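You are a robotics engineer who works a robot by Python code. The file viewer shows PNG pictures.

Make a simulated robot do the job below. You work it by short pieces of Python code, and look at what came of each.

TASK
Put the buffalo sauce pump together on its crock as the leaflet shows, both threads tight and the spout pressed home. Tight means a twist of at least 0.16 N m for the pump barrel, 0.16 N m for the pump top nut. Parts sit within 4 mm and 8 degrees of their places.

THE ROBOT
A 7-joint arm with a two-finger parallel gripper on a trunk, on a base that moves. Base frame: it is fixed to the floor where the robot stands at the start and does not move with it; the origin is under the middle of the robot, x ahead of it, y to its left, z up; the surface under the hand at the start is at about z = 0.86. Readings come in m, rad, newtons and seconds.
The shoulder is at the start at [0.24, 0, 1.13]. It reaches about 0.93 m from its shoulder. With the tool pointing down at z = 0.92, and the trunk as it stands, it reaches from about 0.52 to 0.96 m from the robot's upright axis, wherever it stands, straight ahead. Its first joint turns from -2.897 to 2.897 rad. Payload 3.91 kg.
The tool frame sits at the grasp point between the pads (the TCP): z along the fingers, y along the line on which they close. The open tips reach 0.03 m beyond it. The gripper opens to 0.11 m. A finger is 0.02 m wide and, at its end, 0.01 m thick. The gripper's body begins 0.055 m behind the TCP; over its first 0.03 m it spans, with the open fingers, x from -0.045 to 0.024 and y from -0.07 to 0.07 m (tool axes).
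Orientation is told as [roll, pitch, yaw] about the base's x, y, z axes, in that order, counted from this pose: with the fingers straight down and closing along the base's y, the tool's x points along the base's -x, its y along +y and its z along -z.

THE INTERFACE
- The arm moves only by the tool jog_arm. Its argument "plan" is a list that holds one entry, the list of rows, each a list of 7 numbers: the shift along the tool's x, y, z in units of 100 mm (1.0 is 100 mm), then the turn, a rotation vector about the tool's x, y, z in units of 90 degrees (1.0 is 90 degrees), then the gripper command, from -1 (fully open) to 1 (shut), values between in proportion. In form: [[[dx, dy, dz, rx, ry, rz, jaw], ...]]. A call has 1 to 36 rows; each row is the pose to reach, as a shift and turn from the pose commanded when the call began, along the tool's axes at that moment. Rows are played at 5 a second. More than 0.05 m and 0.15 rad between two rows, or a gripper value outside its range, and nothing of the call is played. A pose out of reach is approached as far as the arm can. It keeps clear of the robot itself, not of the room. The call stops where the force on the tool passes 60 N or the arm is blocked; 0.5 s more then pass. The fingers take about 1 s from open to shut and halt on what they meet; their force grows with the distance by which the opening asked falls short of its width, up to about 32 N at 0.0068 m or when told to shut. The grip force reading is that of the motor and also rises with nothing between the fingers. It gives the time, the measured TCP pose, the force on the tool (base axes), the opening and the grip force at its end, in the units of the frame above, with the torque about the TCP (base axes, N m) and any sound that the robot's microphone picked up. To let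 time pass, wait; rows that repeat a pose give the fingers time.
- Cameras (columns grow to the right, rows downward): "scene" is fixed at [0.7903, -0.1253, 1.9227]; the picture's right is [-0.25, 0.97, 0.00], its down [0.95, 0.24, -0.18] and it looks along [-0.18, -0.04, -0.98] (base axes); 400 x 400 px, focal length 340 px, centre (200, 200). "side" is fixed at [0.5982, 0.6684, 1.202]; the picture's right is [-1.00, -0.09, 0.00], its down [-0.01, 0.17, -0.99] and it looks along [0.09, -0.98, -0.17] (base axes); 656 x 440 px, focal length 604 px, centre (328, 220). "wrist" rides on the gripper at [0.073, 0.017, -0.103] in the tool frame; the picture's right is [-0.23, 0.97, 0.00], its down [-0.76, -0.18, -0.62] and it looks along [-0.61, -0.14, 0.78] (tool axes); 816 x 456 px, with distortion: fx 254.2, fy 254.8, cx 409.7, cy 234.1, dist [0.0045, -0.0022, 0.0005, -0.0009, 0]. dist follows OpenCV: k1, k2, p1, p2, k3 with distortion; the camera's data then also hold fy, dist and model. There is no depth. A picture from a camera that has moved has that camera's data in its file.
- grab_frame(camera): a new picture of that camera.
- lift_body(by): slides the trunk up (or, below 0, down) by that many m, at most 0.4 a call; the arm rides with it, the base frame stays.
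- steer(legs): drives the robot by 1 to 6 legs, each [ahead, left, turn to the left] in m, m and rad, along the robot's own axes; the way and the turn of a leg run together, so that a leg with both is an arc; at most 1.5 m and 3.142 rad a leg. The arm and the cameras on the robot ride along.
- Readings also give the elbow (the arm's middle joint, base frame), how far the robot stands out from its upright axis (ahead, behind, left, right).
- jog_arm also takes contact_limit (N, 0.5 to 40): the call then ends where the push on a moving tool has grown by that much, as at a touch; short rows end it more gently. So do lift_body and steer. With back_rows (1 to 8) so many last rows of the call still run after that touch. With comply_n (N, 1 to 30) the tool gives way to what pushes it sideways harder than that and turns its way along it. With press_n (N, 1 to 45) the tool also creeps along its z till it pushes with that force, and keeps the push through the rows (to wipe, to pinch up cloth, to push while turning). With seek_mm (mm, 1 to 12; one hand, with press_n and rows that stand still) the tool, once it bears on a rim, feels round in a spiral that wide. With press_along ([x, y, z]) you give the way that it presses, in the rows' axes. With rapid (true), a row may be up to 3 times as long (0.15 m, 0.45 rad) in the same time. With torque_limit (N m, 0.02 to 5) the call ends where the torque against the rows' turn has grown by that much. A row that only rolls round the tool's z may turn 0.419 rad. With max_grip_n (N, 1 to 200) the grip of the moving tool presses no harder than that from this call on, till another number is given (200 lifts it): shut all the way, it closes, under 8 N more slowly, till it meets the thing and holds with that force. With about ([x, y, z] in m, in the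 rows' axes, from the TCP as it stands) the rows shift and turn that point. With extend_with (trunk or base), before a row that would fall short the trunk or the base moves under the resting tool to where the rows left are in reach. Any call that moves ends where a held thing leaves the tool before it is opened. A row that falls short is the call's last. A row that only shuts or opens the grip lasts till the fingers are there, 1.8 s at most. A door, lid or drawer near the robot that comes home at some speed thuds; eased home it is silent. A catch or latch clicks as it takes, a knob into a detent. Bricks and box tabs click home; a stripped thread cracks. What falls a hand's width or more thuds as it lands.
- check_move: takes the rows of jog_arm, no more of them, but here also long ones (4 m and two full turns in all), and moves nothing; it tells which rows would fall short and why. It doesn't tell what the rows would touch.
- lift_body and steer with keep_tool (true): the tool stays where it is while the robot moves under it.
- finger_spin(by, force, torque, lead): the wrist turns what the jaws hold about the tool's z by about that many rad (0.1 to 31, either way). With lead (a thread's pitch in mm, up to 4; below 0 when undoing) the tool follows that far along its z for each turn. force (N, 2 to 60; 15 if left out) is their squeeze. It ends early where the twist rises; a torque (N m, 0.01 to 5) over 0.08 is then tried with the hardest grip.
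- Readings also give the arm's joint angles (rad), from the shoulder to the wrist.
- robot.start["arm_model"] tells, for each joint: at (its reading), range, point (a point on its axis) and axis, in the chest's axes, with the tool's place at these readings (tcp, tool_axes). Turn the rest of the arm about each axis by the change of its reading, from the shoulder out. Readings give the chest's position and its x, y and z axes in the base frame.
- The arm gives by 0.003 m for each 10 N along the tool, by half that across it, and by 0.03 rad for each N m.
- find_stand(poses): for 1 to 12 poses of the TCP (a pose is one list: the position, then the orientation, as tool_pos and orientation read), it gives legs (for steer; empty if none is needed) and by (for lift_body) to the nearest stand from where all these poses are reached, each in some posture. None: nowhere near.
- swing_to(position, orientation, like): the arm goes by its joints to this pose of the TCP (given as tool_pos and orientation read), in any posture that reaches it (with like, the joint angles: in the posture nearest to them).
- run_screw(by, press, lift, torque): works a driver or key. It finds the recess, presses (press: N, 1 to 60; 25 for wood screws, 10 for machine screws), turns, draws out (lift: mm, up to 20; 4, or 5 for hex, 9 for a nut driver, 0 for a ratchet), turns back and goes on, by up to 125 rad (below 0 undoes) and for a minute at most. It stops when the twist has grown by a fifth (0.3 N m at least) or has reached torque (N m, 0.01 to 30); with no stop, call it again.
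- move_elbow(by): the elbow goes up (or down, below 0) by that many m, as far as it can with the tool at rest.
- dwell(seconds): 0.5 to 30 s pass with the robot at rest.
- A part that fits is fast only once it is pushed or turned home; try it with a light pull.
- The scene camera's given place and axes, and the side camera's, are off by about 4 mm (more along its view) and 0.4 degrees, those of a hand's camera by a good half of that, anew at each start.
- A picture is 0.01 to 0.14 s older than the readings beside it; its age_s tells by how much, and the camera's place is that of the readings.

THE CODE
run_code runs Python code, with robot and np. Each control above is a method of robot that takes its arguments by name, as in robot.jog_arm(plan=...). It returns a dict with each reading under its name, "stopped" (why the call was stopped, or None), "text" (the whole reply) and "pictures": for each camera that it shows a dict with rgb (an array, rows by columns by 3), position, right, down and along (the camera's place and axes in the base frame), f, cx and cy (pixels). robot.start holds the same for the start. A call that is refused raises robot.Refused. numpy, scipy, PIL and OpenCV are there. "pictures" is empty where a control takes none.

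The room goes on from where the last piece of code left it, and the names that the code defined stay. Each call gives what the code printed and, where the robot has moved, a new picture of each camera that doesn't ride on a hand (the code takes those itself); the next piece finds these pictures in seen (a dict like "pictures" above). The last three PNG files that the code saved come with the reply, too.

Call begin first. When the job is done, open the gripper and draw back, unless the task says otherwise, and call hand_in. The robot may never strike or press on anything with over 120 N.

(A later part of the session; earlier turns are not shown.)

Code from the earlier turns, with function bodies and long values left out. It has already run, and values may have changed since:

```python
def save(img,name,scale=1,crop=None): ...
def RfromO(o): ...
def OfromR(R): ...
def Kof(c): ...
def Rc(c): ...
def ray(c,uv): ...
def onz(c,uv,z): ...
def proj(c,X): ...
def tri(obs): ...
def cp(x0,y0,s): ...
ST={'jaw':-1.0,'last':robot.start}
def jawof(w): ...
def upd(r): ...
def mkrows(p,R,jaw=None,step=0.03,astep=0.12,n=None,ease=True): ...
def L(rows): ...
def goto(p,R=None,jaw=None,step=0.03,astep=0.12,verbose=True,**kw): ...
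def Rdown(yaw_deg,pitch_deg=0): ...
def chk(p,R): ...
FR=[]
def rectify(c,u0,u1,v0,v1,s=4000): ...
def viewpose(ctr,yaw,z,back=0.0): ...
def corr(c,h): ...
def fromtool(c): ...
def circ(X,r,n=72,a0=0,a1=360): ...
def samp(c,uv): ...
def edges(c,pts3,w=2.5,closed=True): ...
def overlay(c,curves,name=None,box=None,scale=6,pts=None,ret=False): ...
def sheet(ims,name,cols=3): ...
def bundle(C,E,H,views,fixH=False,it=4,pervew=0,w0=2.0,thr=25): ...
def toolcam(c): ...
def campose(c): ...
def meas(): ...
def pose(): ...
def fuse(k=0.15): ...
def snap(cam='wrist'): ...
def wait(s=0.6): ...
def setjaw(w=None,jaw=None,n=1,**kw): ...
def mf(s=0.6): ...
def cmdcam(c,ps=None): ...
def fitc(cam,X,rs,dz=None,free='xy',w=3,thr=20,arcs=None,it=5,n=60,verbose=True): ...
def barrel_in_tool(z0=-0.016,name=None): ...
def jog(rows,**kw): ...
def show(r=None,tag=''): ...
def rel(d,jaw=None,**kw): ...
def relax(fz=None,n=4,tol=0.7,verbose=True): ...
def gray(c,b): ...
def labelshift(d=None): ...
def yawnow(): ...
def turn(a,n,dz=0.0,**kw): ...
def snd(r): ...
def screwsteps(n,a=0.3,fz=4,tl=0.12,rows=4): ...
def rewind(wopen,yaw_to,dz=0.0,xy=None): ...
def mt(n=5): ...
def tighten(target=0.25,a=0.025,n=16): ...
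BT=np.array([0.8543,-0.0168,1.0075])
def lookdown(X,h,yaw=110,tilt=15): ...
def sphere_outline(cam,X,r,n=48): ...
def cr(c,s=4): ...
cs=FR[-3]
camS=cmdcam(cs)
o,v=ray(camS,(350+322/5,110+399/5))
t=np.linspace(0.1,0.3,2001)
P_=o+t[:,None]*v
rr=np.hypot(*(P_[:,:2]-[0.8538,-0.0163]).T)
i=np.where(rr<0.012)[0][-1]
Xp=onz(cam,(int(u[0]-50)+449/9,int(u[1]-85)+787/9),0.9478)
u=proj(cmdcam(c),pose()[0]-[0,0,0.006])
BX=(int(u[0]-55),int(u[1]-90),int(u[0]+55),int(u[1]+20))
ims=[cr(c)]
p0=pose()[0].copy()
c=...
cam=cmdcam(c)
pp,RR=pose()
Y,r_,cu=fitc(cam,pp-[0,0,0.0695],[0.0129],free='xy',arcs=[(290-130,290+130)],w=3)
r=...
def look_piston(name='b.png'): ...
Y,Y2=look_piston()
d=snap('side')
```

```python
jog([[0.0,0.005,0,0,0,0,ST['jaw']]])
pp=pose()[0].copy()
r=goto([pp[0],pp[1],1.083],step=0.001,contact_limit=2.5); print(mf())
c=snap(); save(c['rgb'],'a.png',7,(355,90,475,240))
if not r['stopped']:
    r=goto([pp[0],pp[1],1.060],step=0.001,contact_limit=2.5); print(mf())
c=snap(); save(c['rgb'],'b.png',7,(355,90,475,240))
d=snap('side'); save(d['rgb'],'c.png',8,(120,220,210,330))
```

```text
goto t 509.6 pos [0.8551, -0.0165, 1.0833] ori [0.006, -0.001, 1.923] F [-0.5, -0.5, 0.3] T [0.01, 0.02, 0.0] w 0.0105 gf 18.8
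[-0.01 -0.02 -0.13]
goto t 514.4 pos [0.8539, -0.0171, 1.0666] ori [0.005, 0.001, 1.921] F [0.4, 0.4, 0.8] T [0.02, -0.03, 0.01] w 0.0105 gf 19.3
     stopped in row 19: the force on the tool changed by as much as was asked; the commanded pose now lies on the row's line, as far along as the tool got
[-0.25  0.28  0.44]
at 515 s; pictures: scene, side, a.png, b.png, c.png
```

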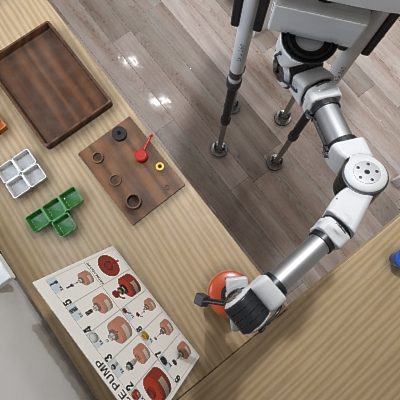

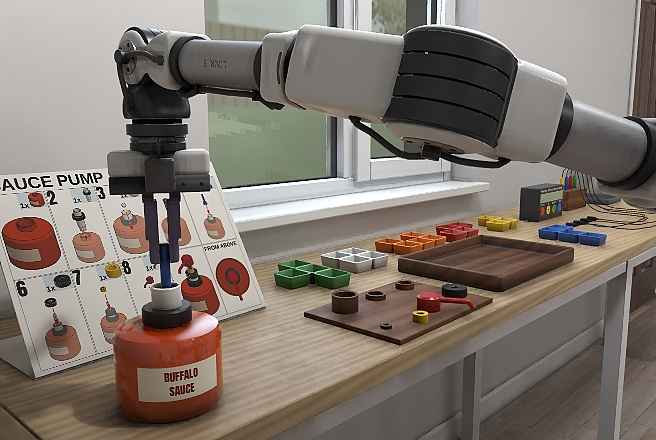

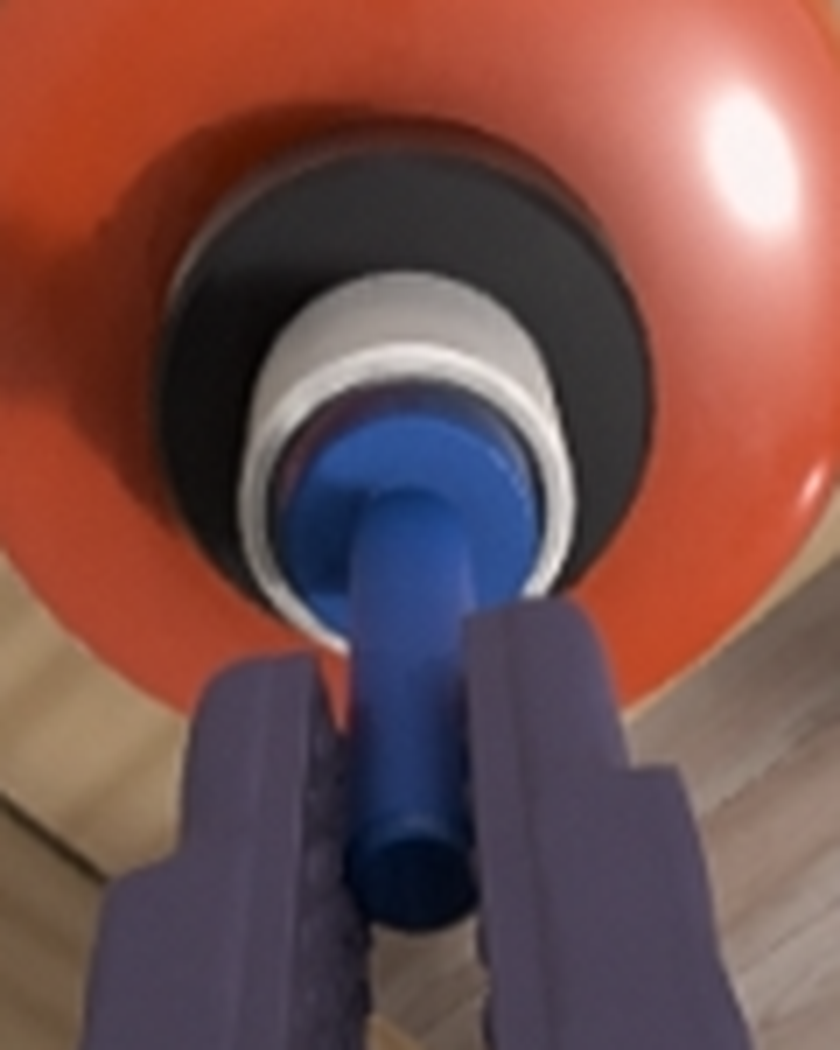

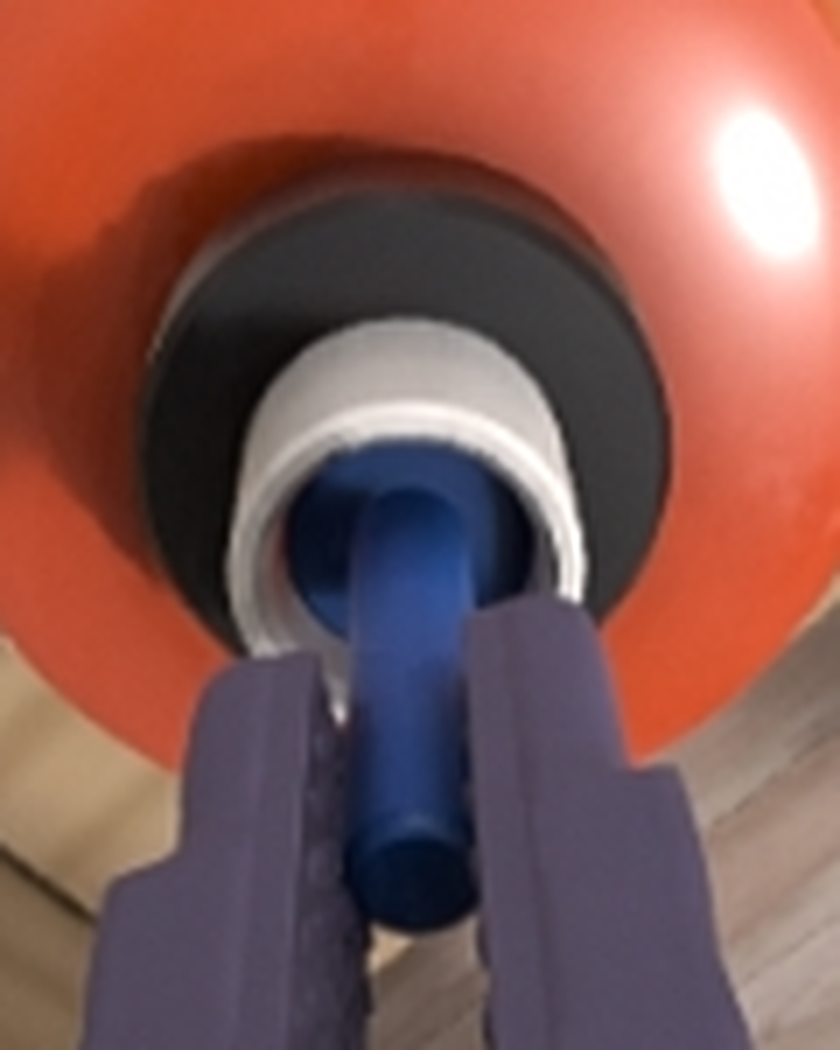

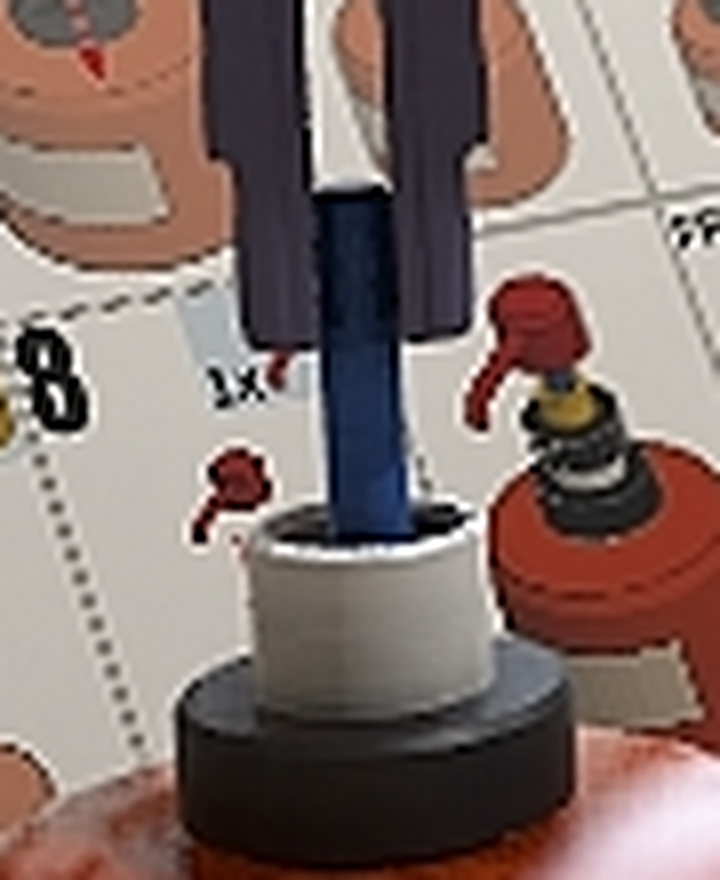

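```python
for i in range(4):
    jog([[0,0,0.005,0,0,0,ST['jaw']]]); f=mf(0.8); print(pose()[0],ST['last']['tool_pos'],f)
    if f[2]>3.5: break
relax(fz=0.3,n=4,tol=0.6)
setjaw(0.03,n=4); show(wait(1))
c=snap(); save(c['rgb'],'a.png',7,(355,90,475,240))
goto(pose()[0]+[0,0,0.04],step=0.005,jaw=jawof(0.06)); wait()
c=snap(); cam=cmdcam(c); print(pose()[0],campose(c)[0]); cst=c
Y,r_,cu=fitc(cam,BT,[0.0175],free='xy',w=2.5,arcs=[(290-140,290+140)])
overlay(cam,cu+[circ([*Y[:2],1.0603],0.0045,20)],'b.png',box=[355,70,475,220],scale=7)
d=snap('side'); save(d['rgb'],'c.png',8,(120,220,210,330))
```

```text
[ 0.8541 -0.018   1.0661] [0.854, -0.0172, 1.0666] [-0.17  0.22  0.14]
[ 0.8541 -0.018   1.0656] [0.8538, -0.0172, 1.0665] [0.2  0.07 2.24]
[ 0.8541 -0.018   1.0651] [0.8538, -0.0172, 1.0665] [0.47 0.17 2.34]
[ 0.8541 -0.018   1.0646] [0.8538, -0.0172, 1.0665] [-0.22 -0.15  3.08]
   relax [ 0.8541 -0.018   1.0646] [0.38 0.09 2.15] [0.01, 0.01, 0.0]
   relax [ 0.8542 -0.018   1.0651] [0.04 0.19 2.15] [0.0, -0.01, -0.01]
   relax [ 0.8542 -0.0179  1.0656] [-0.08  0.18  0.01] [0.0, 0.02, 0.0]
jaw t 524.0 pos [0.8545, -0.0164, 1.0673] ori [0.005, 0.001, 1.921] F [-0.7, -0.7, 0.5] T [0.0, -0.01, 0.02] w 0.0294 gf 0.0
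     mean force: [-0.11, 0.04, -0.29]
 t 525.0 pos [0.8545, -0.0164, 1.0673] ori [0.005, 0.001, 1.921] F [-0.1, 0.6, 1.2] T [0.01, 0.03, 0.01] w 0.0294 gf 0.1
     mean force: [-0.11, 0.05, 0.14]
goto t 527.0 pos [0.8538, -0.017, 1.1066] ori [0.005, 0.001, 1.921] F [-0.3, 0.7, -0.5] T [-0.02, -0.01, 0.02] w 0.0597 gf 0.0
[ 0.8542 -0.0179  1.1056] [ 0.8546 -0.018   1.1057]
fit [ 0.8546 -0.0169  1.0075] [0.0175] med 0.12 n 53
at 528 s; pictures: scene, side, a.png, b.png, c.png
```

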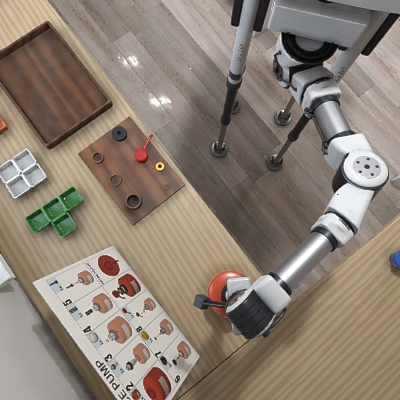

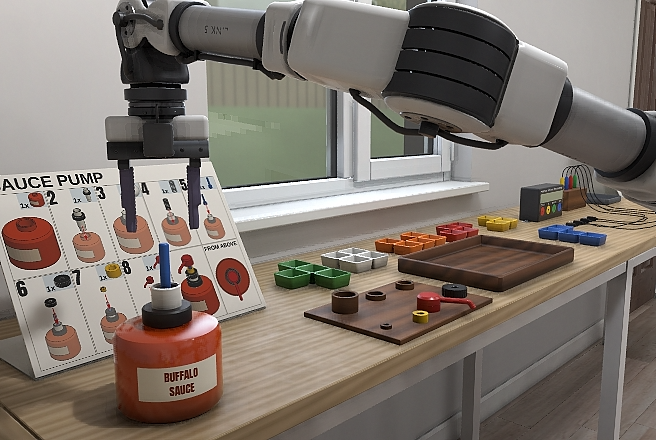

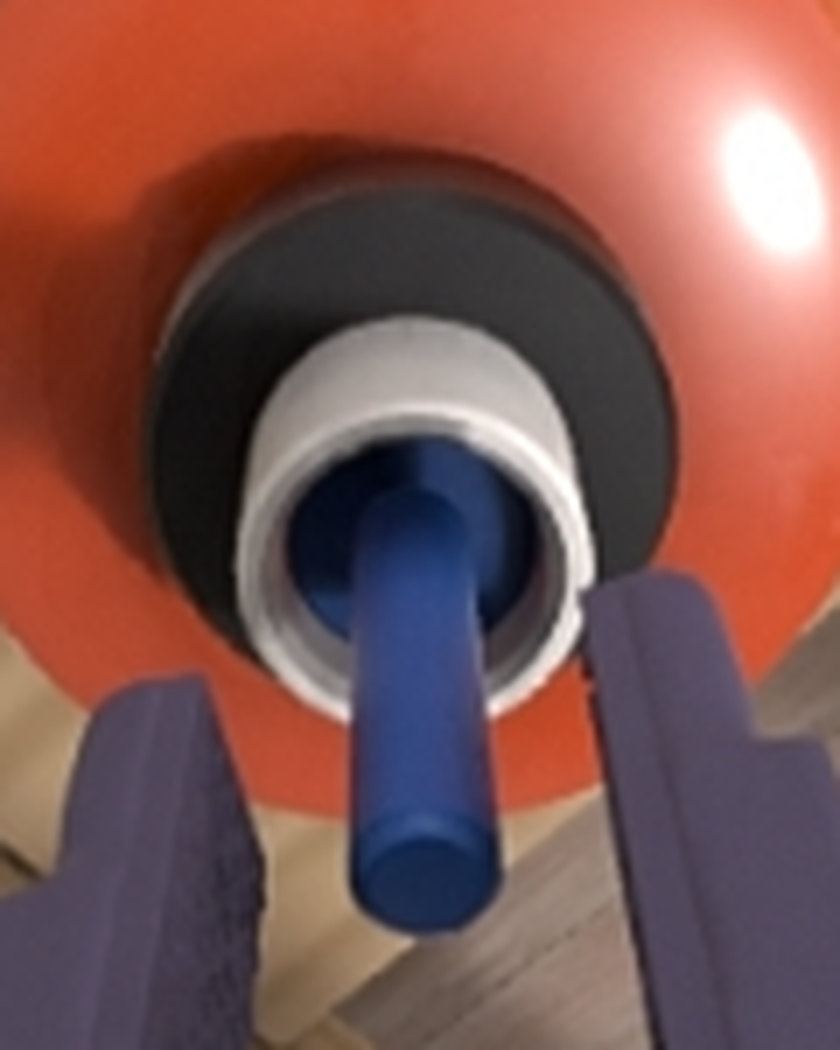

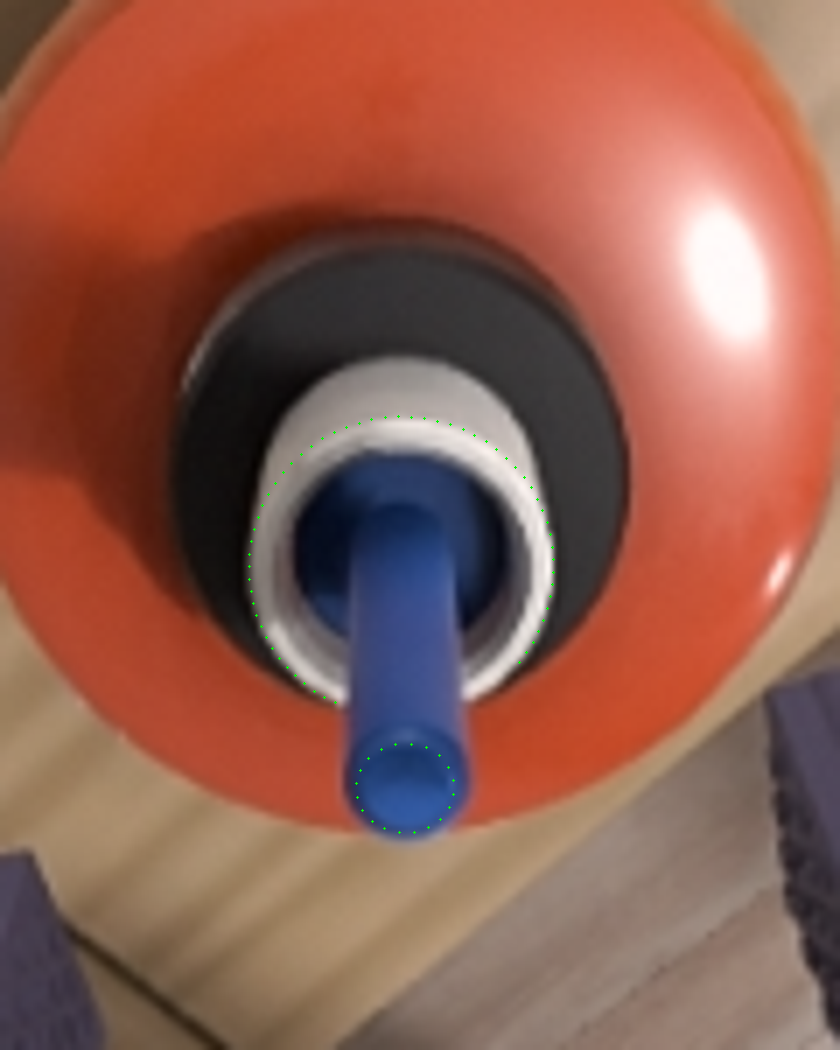

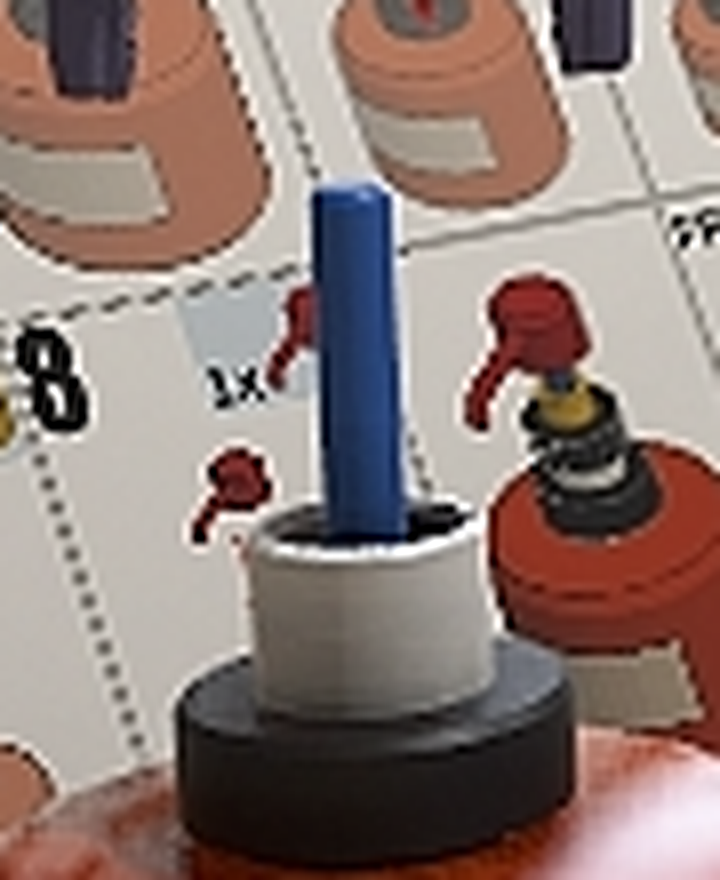

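```python
goto(pose()[0]+[0,0,0.02],verbose=False)
goto([0.68,-0.25,1.12],Rdown(110),verbose=False)
Xn=np.array([0.4556,-0.4752,0.8875])
goto([*Xn[:2],1.0],Rdown(110),jaw=jawof(0.066),verbose=False); fuse(0.7)
goto([*Xn[:2],0.93],Rdown(110)); wait(); fuse(0.4)
c=snap(); cam=cmdcam(c); print(pose()[0],campose(c)[0],OfromR(campose(c)[1]))
Y,r_,cu=fitc(cam,Xn,[0.0237,0.0073],free='xyz',w=3,thr=10)
Y,r_,cu=fitc(cam,Xn,[0.0237,0.0073],free='xy',w=3,thr=10)
overlay(cam,cu,'b.png',scale=9)
d=snap('side'); save(d['rgb'],'c.png',10,(410,240,500,320))
```

```text
goto t 534.6 pos [0.4575, -0.4754, 0.931] ori [0.002, 0.0, 1.924] F [0.3, 0.4, 0.0] T [0.0, 0.03, -0.03] w 0.0655 gf 0.1
[ 0.4564 -0.4753  0.9306] [ 0.4567 -0.4748  0.9302] [0.005  0.0013 1.9227]
fit [ 0.4542 -0.4754  0.8876] [0.0237 0.0073] med 0.29 n 110
fit [ 0.4542 -0.4754  0.8875] [0.0237 0.0073] med 0.37 n 110
at 535 s; pictures: scene, side, b.png, c.png
```

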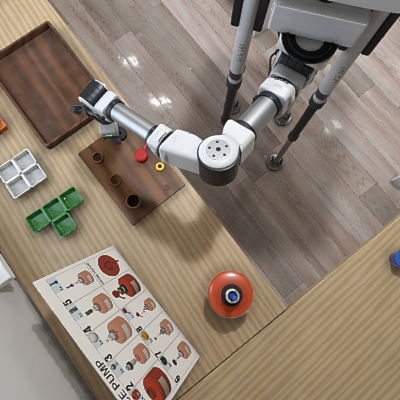

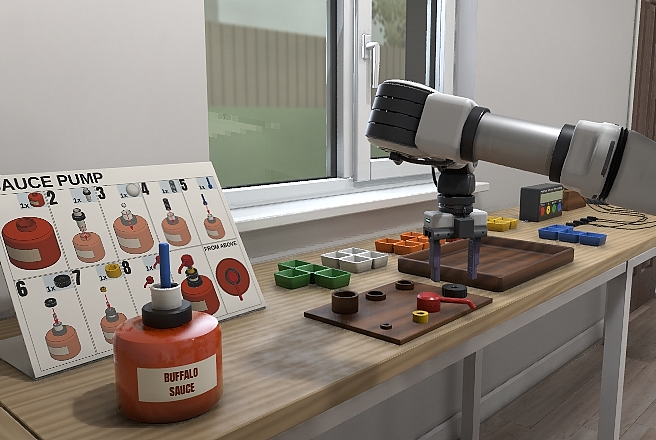

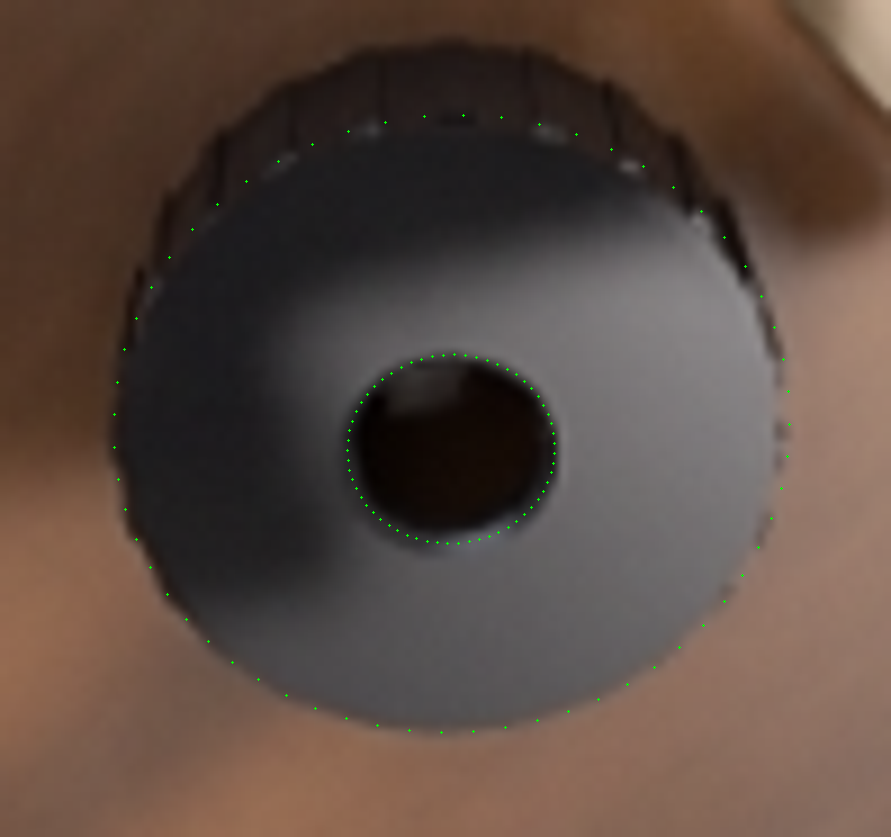

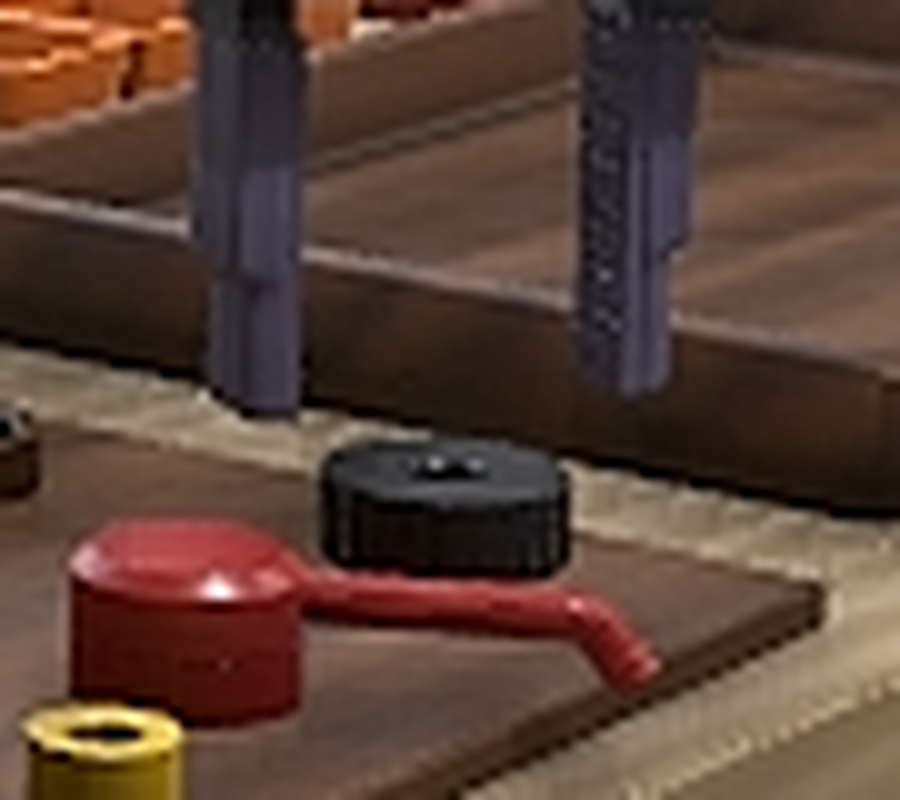

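```python
goto([*Y[:2],0.902],Rdown(110),step=0.003,contact_limit=3); print(mf())
def nut_in_tool(z0=0.0145,name=None,free='xyz'):
    c=snap(); cam=cmdcam(c); pp,RR=pose(); yw=np.degrees(OfromR(RR)[2])
    Y,r_,cu=fitc(cam,pp+RR@[0,0,z0],[0.0237,0.0237,0.0073],free=free,w=3,thr=8,arcs=[(yw+180-55,yw+180+55),(yw-40,yw+40),(0,360)],verbose=False)
    if name: overlay(cam,cu,name,scale=8)
    return RR.T@(Y-pp)
nb=nut_in_tool(name='a.png'); print(nb)
d=snap('side'); save(d['rgb'],'c.png',10,(410,240,500,320))
```

```text
goto t 537.6 pos [0.4533, -0.4767, 0.9024] ori [0.004, 0.001, 1.912] F [-0.7, 0.5, 0.3] T [0.0, 0.02, 0.05] w 0.0655 gf 0.0
[ 0.21 -0.13 -0.31]
[-0.0009 -0.0022  0.0148]
at 538 s; pictures: scene, side, a.png, c.png
```

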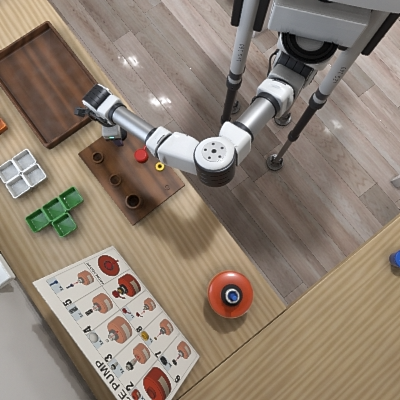

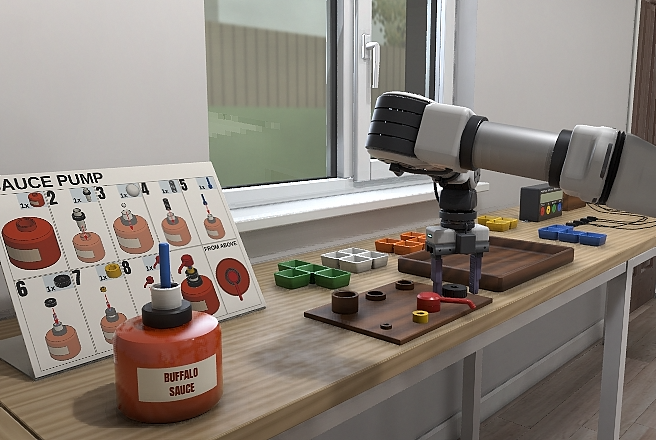

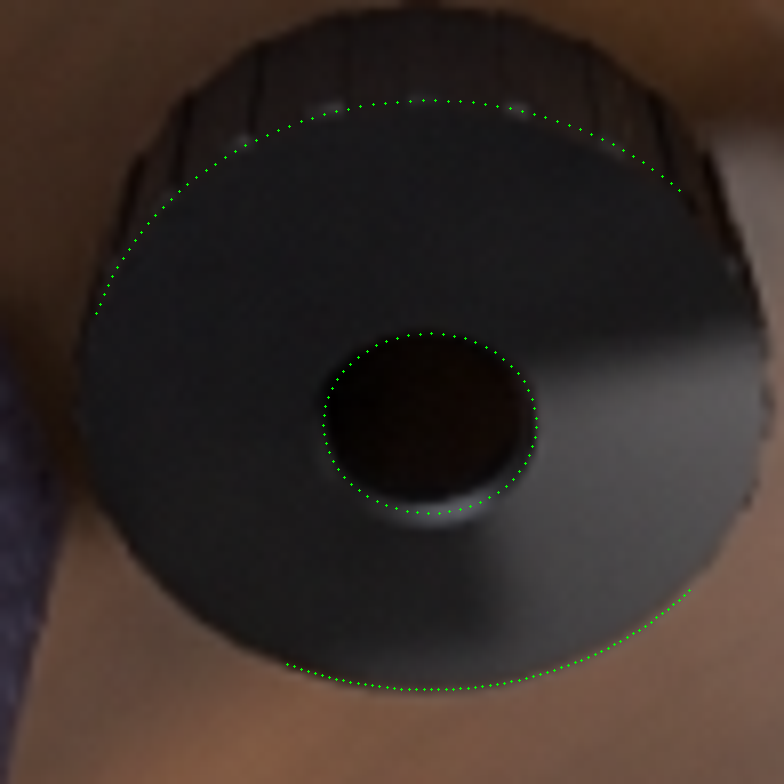

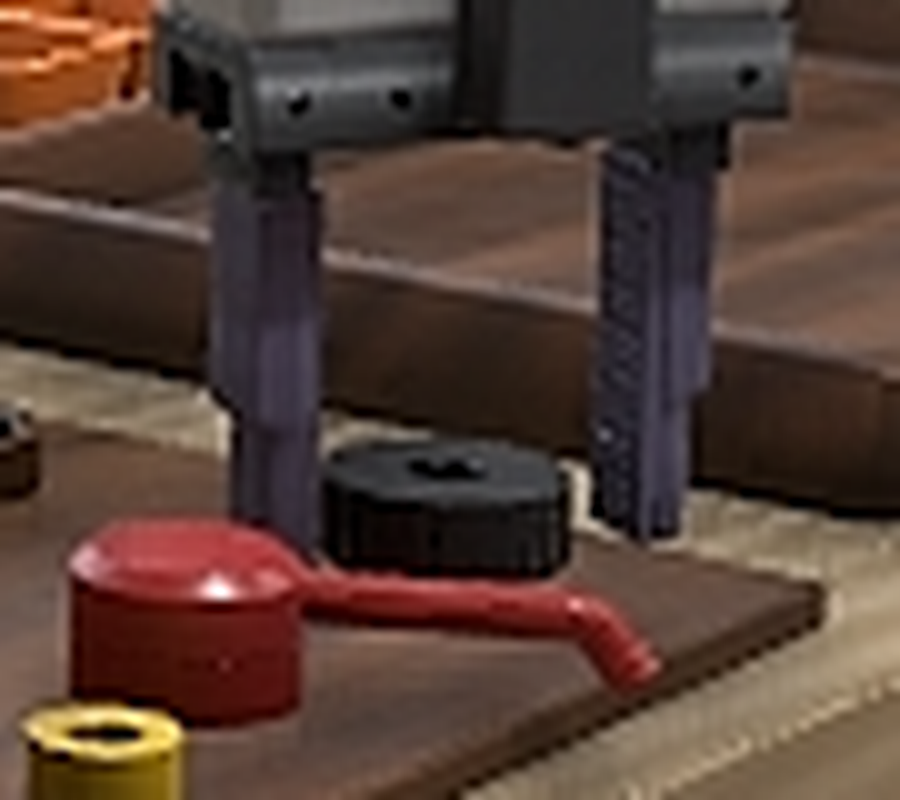

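```python
for i in range(4):
    if np.hypot(nb[0],nb[1])<0.0004: break
    jog([[nb[0]*10*0.8,nb[1]*10*0.8,0,0,0,0,ST['jaw']]]); wait(); nb=nut_in_tool(nb[2]); print(nb,ST['last']['orientation'])
setjaw(0.053,n=2); setjaw(jaw=1,n=3); print(mf()); nb=nut_in_tool(nb[2]); print(nb)
p0=pose()[0].copy()
for dz in (0.004,0.015,0.04):
    r=goto(p0+[0,0,dz],step=0.003); nb=nut_in_tool(nb[2],'a.png'); print(nb)
    if r['stopped']: break
d=snap('side'); save(d['rgb'],'c.png',10,(410,230,500,310))
```

```text
[-0.0005  0.0001  0.0153] [0.005, 0.0, 1.914]
[-0.0006  0.0001  0.0153] [0.005, 0.0, 1.914]
[0.001  0.0003 0.0157] [0.005, 0.0, 1.914]
[0.0008 0.0002 0.0146] [0.005, 0.0, 1.914]
jaw t 543.4 pos [0.4544, -0.4737, 0.9033] ori [0.005, 0.0, 1.914] F [0.0, 0.4, -0.5] T [0.02, 0.04, -0.02] w 0.0529 gf 0.0
     mean force: [-0.02, -0.27, 0.01]
jaw t 544.6 pos [0.4545, -0.4737, 0.9032] ori [0.005, 0.0, 1.914] F [-0.6, -0.1, -0.5] T [0.02, -0.01, 0.03] w 0.0459 gf 31.9
     mean force: [-0.1, -0.05, 0.2]
[ 0.   -0.01  0.02]
[0.001  0.0004 0.0143]
goto t 545.8 pos [0.4546, -0.4742, 0.9058] ori [0.005, 0.0, 1.914] F [-0.5, -0.3, 0.6] T [-0.01, 0.01, 0.0] w 0.0459 gf 32.0
[-0.001  -0.      0.0168]
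goto t 546.9 pos [0.4547, -0.474, 0.917] ori [0.005, 0.0, 1.914] F [0.8, -0.4, 0.8] T [-0.02, -0.02, -0.02] w 0.0459 gf 31.5
[-0.0011 -0.0002  0.0169]
goto t 549.1 pos [0.455, -0.4744, 0.9421] ori [0.005, 0.0, 1.914] F [-0.3, 0.4, -0.3] T [-0.02, -0.04, 0.01] w 0.0459 gf 32.0
[-0.0012 -0.0002  0.017 ]
at 549 s; pictures: scene, side, a.png, c.png
```

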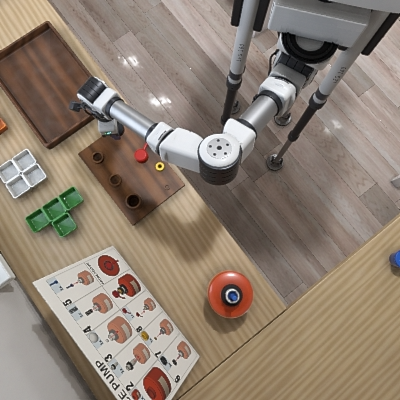

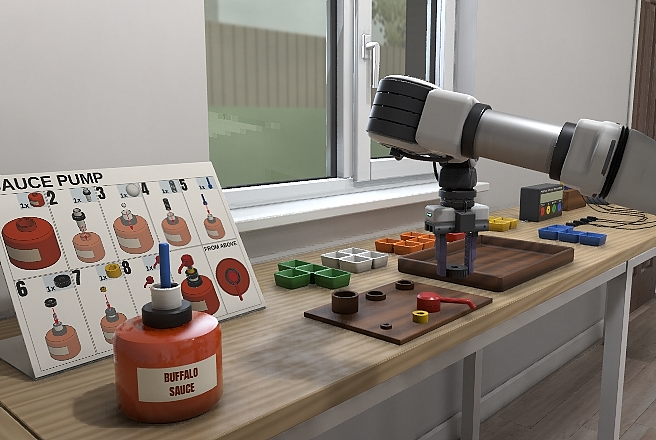

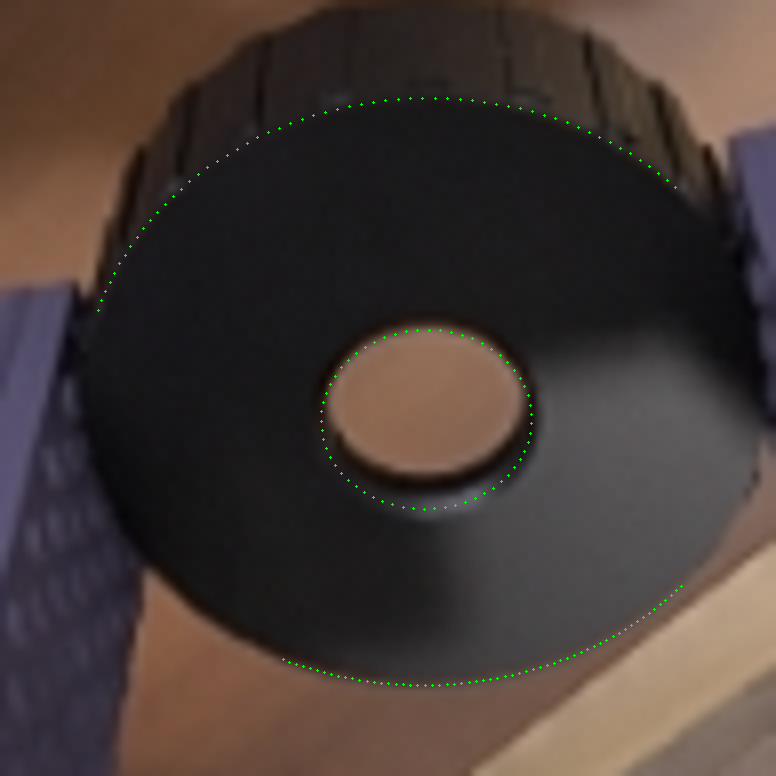

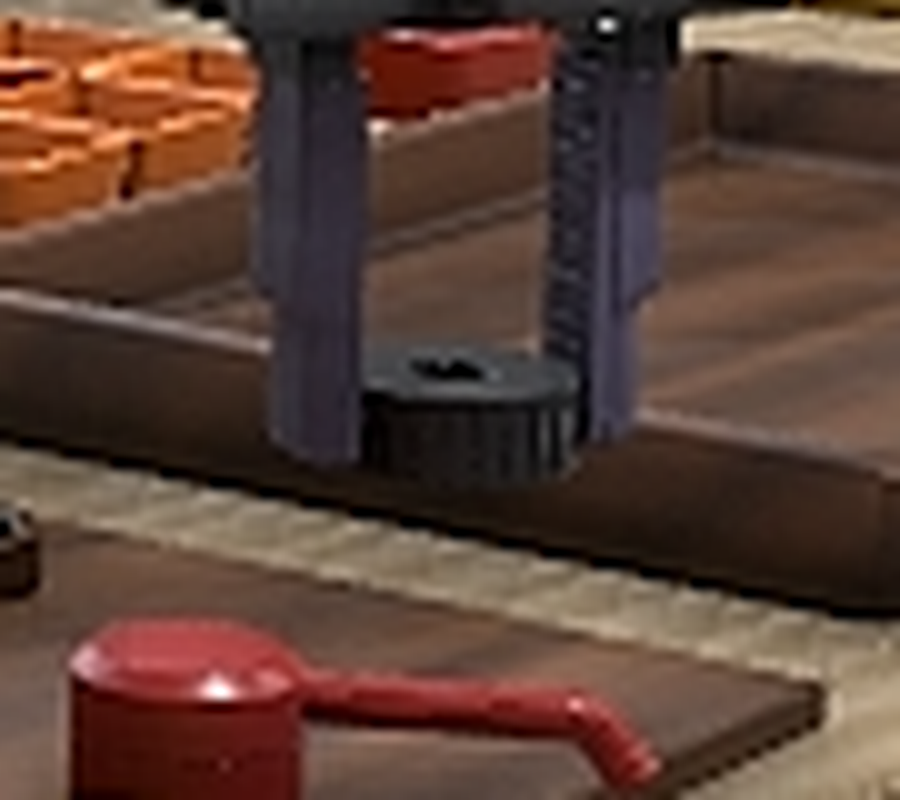

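```python
r=goto([p0[0],p0[1],1.05],step=0.012)
if not r['stopped']: r=goto([0.68,-0.27,1.12],Rdown(150),step=0.018)
if not r['stopped']: r=goto([*BT[:2],1.12],Rdown(220),step=0.018)
if not r['stopped']: r=goto([*BT[:2],1.12],Rdown(290))
wait(); fuse(0.7)
if not r['stopped']: goto([*BT[:2],1.098],Rdown(290),step=0.004); wait()
def barrel_off(name='b.png',span=80,box=[345,90,485,250]):
    c=snap(); cam=cmdcam(c); pp,RR=pose(); yw=np.degrees(OfromR(RR)[2])+180
    Y,r_,cu=fitc(cam,BT,[0.0175,0.0175],dz=[0,-0.0285],free='xy',w=3,arcs=[(yw-span,yw+span),(yw-70,yw+70)],verbose=False)
    overlay(cam,cu,name,box=box,scale=6); return RR.T@(Y-pp)
cam=cmdcam(cst); fitc(cam,[0.8546,-0.0169,1.0075-0.0285],[0.0175],free='xy',arcs=[(290-70,290+70)])
o=barrel_off(); print(o,ST['last']['orientation'],nut_in_tool(0.0155,free='xy'))
d=snap('side'); save(d['rgb'],'c.png',8,(120,200,210,330))
```

```text
goto t 551.4 pos [0.4545, -0.4751, 1.0494] ori [0.005, -0.002, 1.914] F [0.5, -0.1, -0.6] T [0.03, 0.03, -0.02] w 0.0459 gf 31.9
goto t 555.4 pos [0.6798, -0.2698, 1.1198] ori [0.004, 0.0, 2.613] F [1.2, 0.4, 0.4] T [0.03, 0.01, -0.01] w 0.0459 gf 31.9
goto t 559.5 pos [0.8556, -0.0171, 1.119] ori [0.002, -0.001, -2.45] F [-0.2, 0.0, -0.2] T [0.01, -0.01, 0.03] w 0.0459 gf 31.3
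goto t 562.1 pos [0.8551, -0.017, 1.1188] ori [0.001, -0.003, -1.224] F [-0.3, -0.2, -0.3] T [0.01, 0.0, 0.04] w 0.0459 gf 32.0
goto t 564.3 pos [0.8553, -0.0175, 1.0979] ori [0.001, 0.0, -1.225] F [-0.3, -0.5, -0.3] T [0.0, 0.01, -0.05] w 0.0459 gf 32.6
fit [ 0.8546 -0.0156  0.979 ] [0.0175] med 0.11 n 60
[-0.0003 -0.0011  0.0905] [0.001, 0.0, -1.225] [-0.0001 -0.0005  0.0155]
at 565 s; pictures: scene, side, b.png, c.png
```

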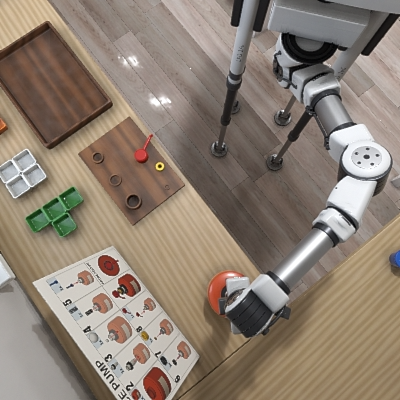

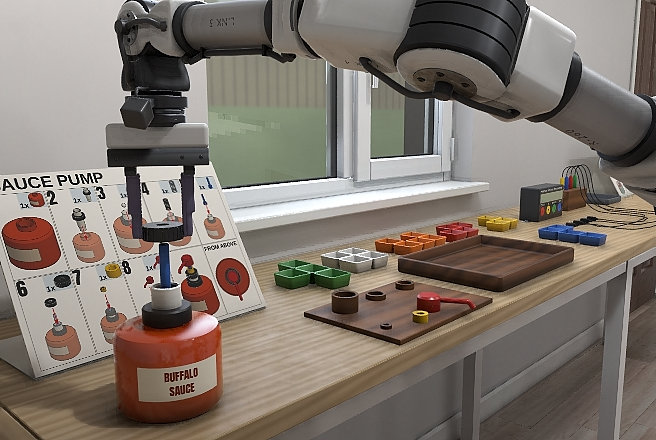

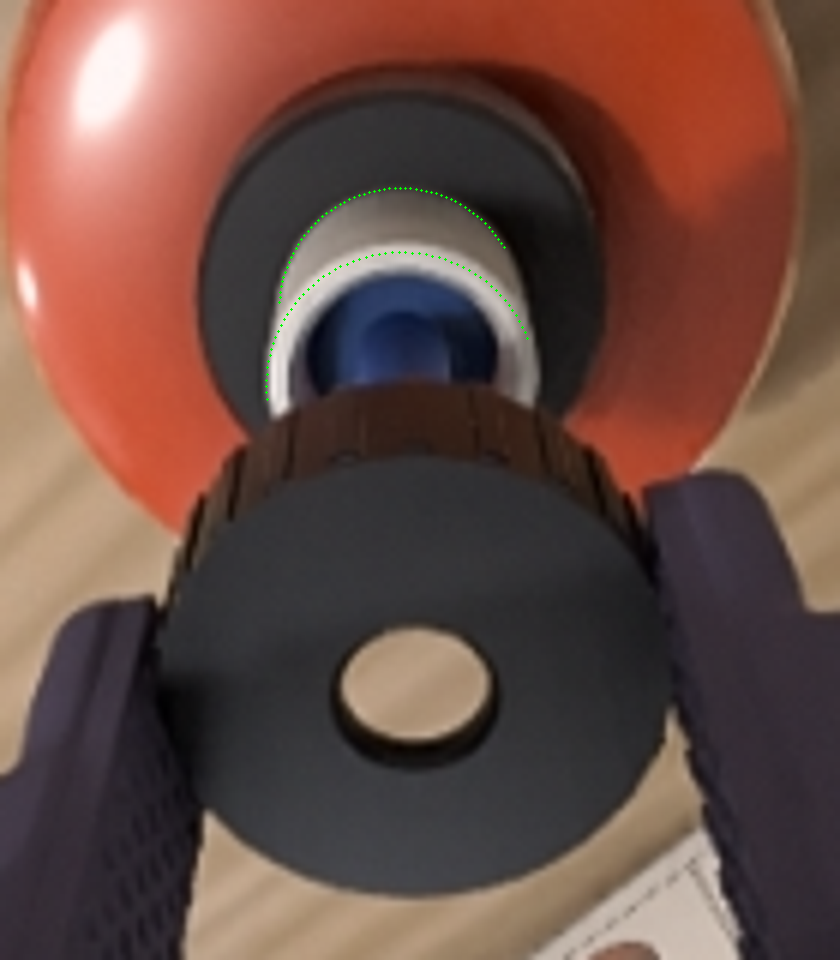

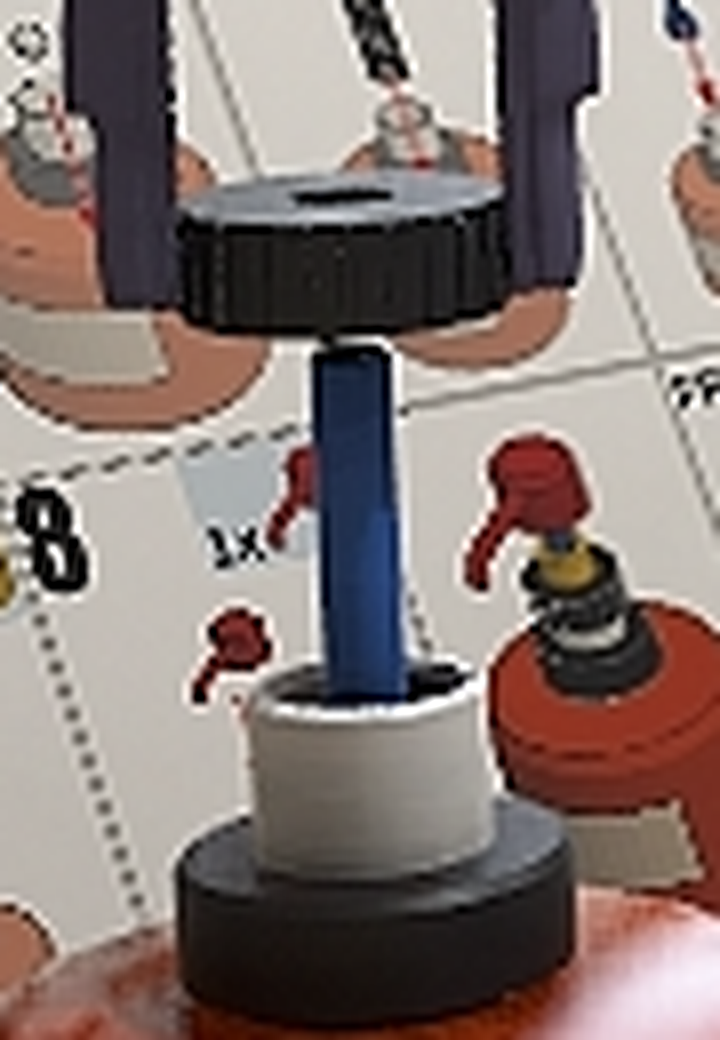

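```python
jog([[0.009,-0.006,0,0,0,0,ST['jaw']]])
pp=pose()[0].copy()
r=goto([pp[0],pp[1],1.068],step=0.0015,contact_limit=2.5); print(mf())
c=snap(); save(c['rgb'],'a.png',6,(345,90,485,250))
if not r['stopped']:
    r=goto([pp[0],pp[1],1.046],step=0.002,contact_limit=2.5); print(mf())
c=snap(); save(c['rgb'],'b.png',6,(345,110,485,270))
d=snap('side'); save(d['rgb'],'c.png',8,(120,220,210,330))
```

```text
goto t 569.8 pos [0.8534, -0.0173, 1.0696] ori [0.001, 0.0, -1.225] F [-0.2, -0.2, 0.1] T [0.01, 0.0, -0.03] w 0.0459 gf 31.5
[-0.06  0.36  0.33]
goto t 573.1 pos [0.8521, -0.0164, 1.0463] ori [0.001, 0.0, -1.225] F [0.3, 0.2, -0.4] T [0.01, 0.01, 0.02] w 0.0459 gf 31.8
[ 0.31 -0.3   0.31]
at 574 s; pictures: scene, side, a.png, b.png, c.png
```

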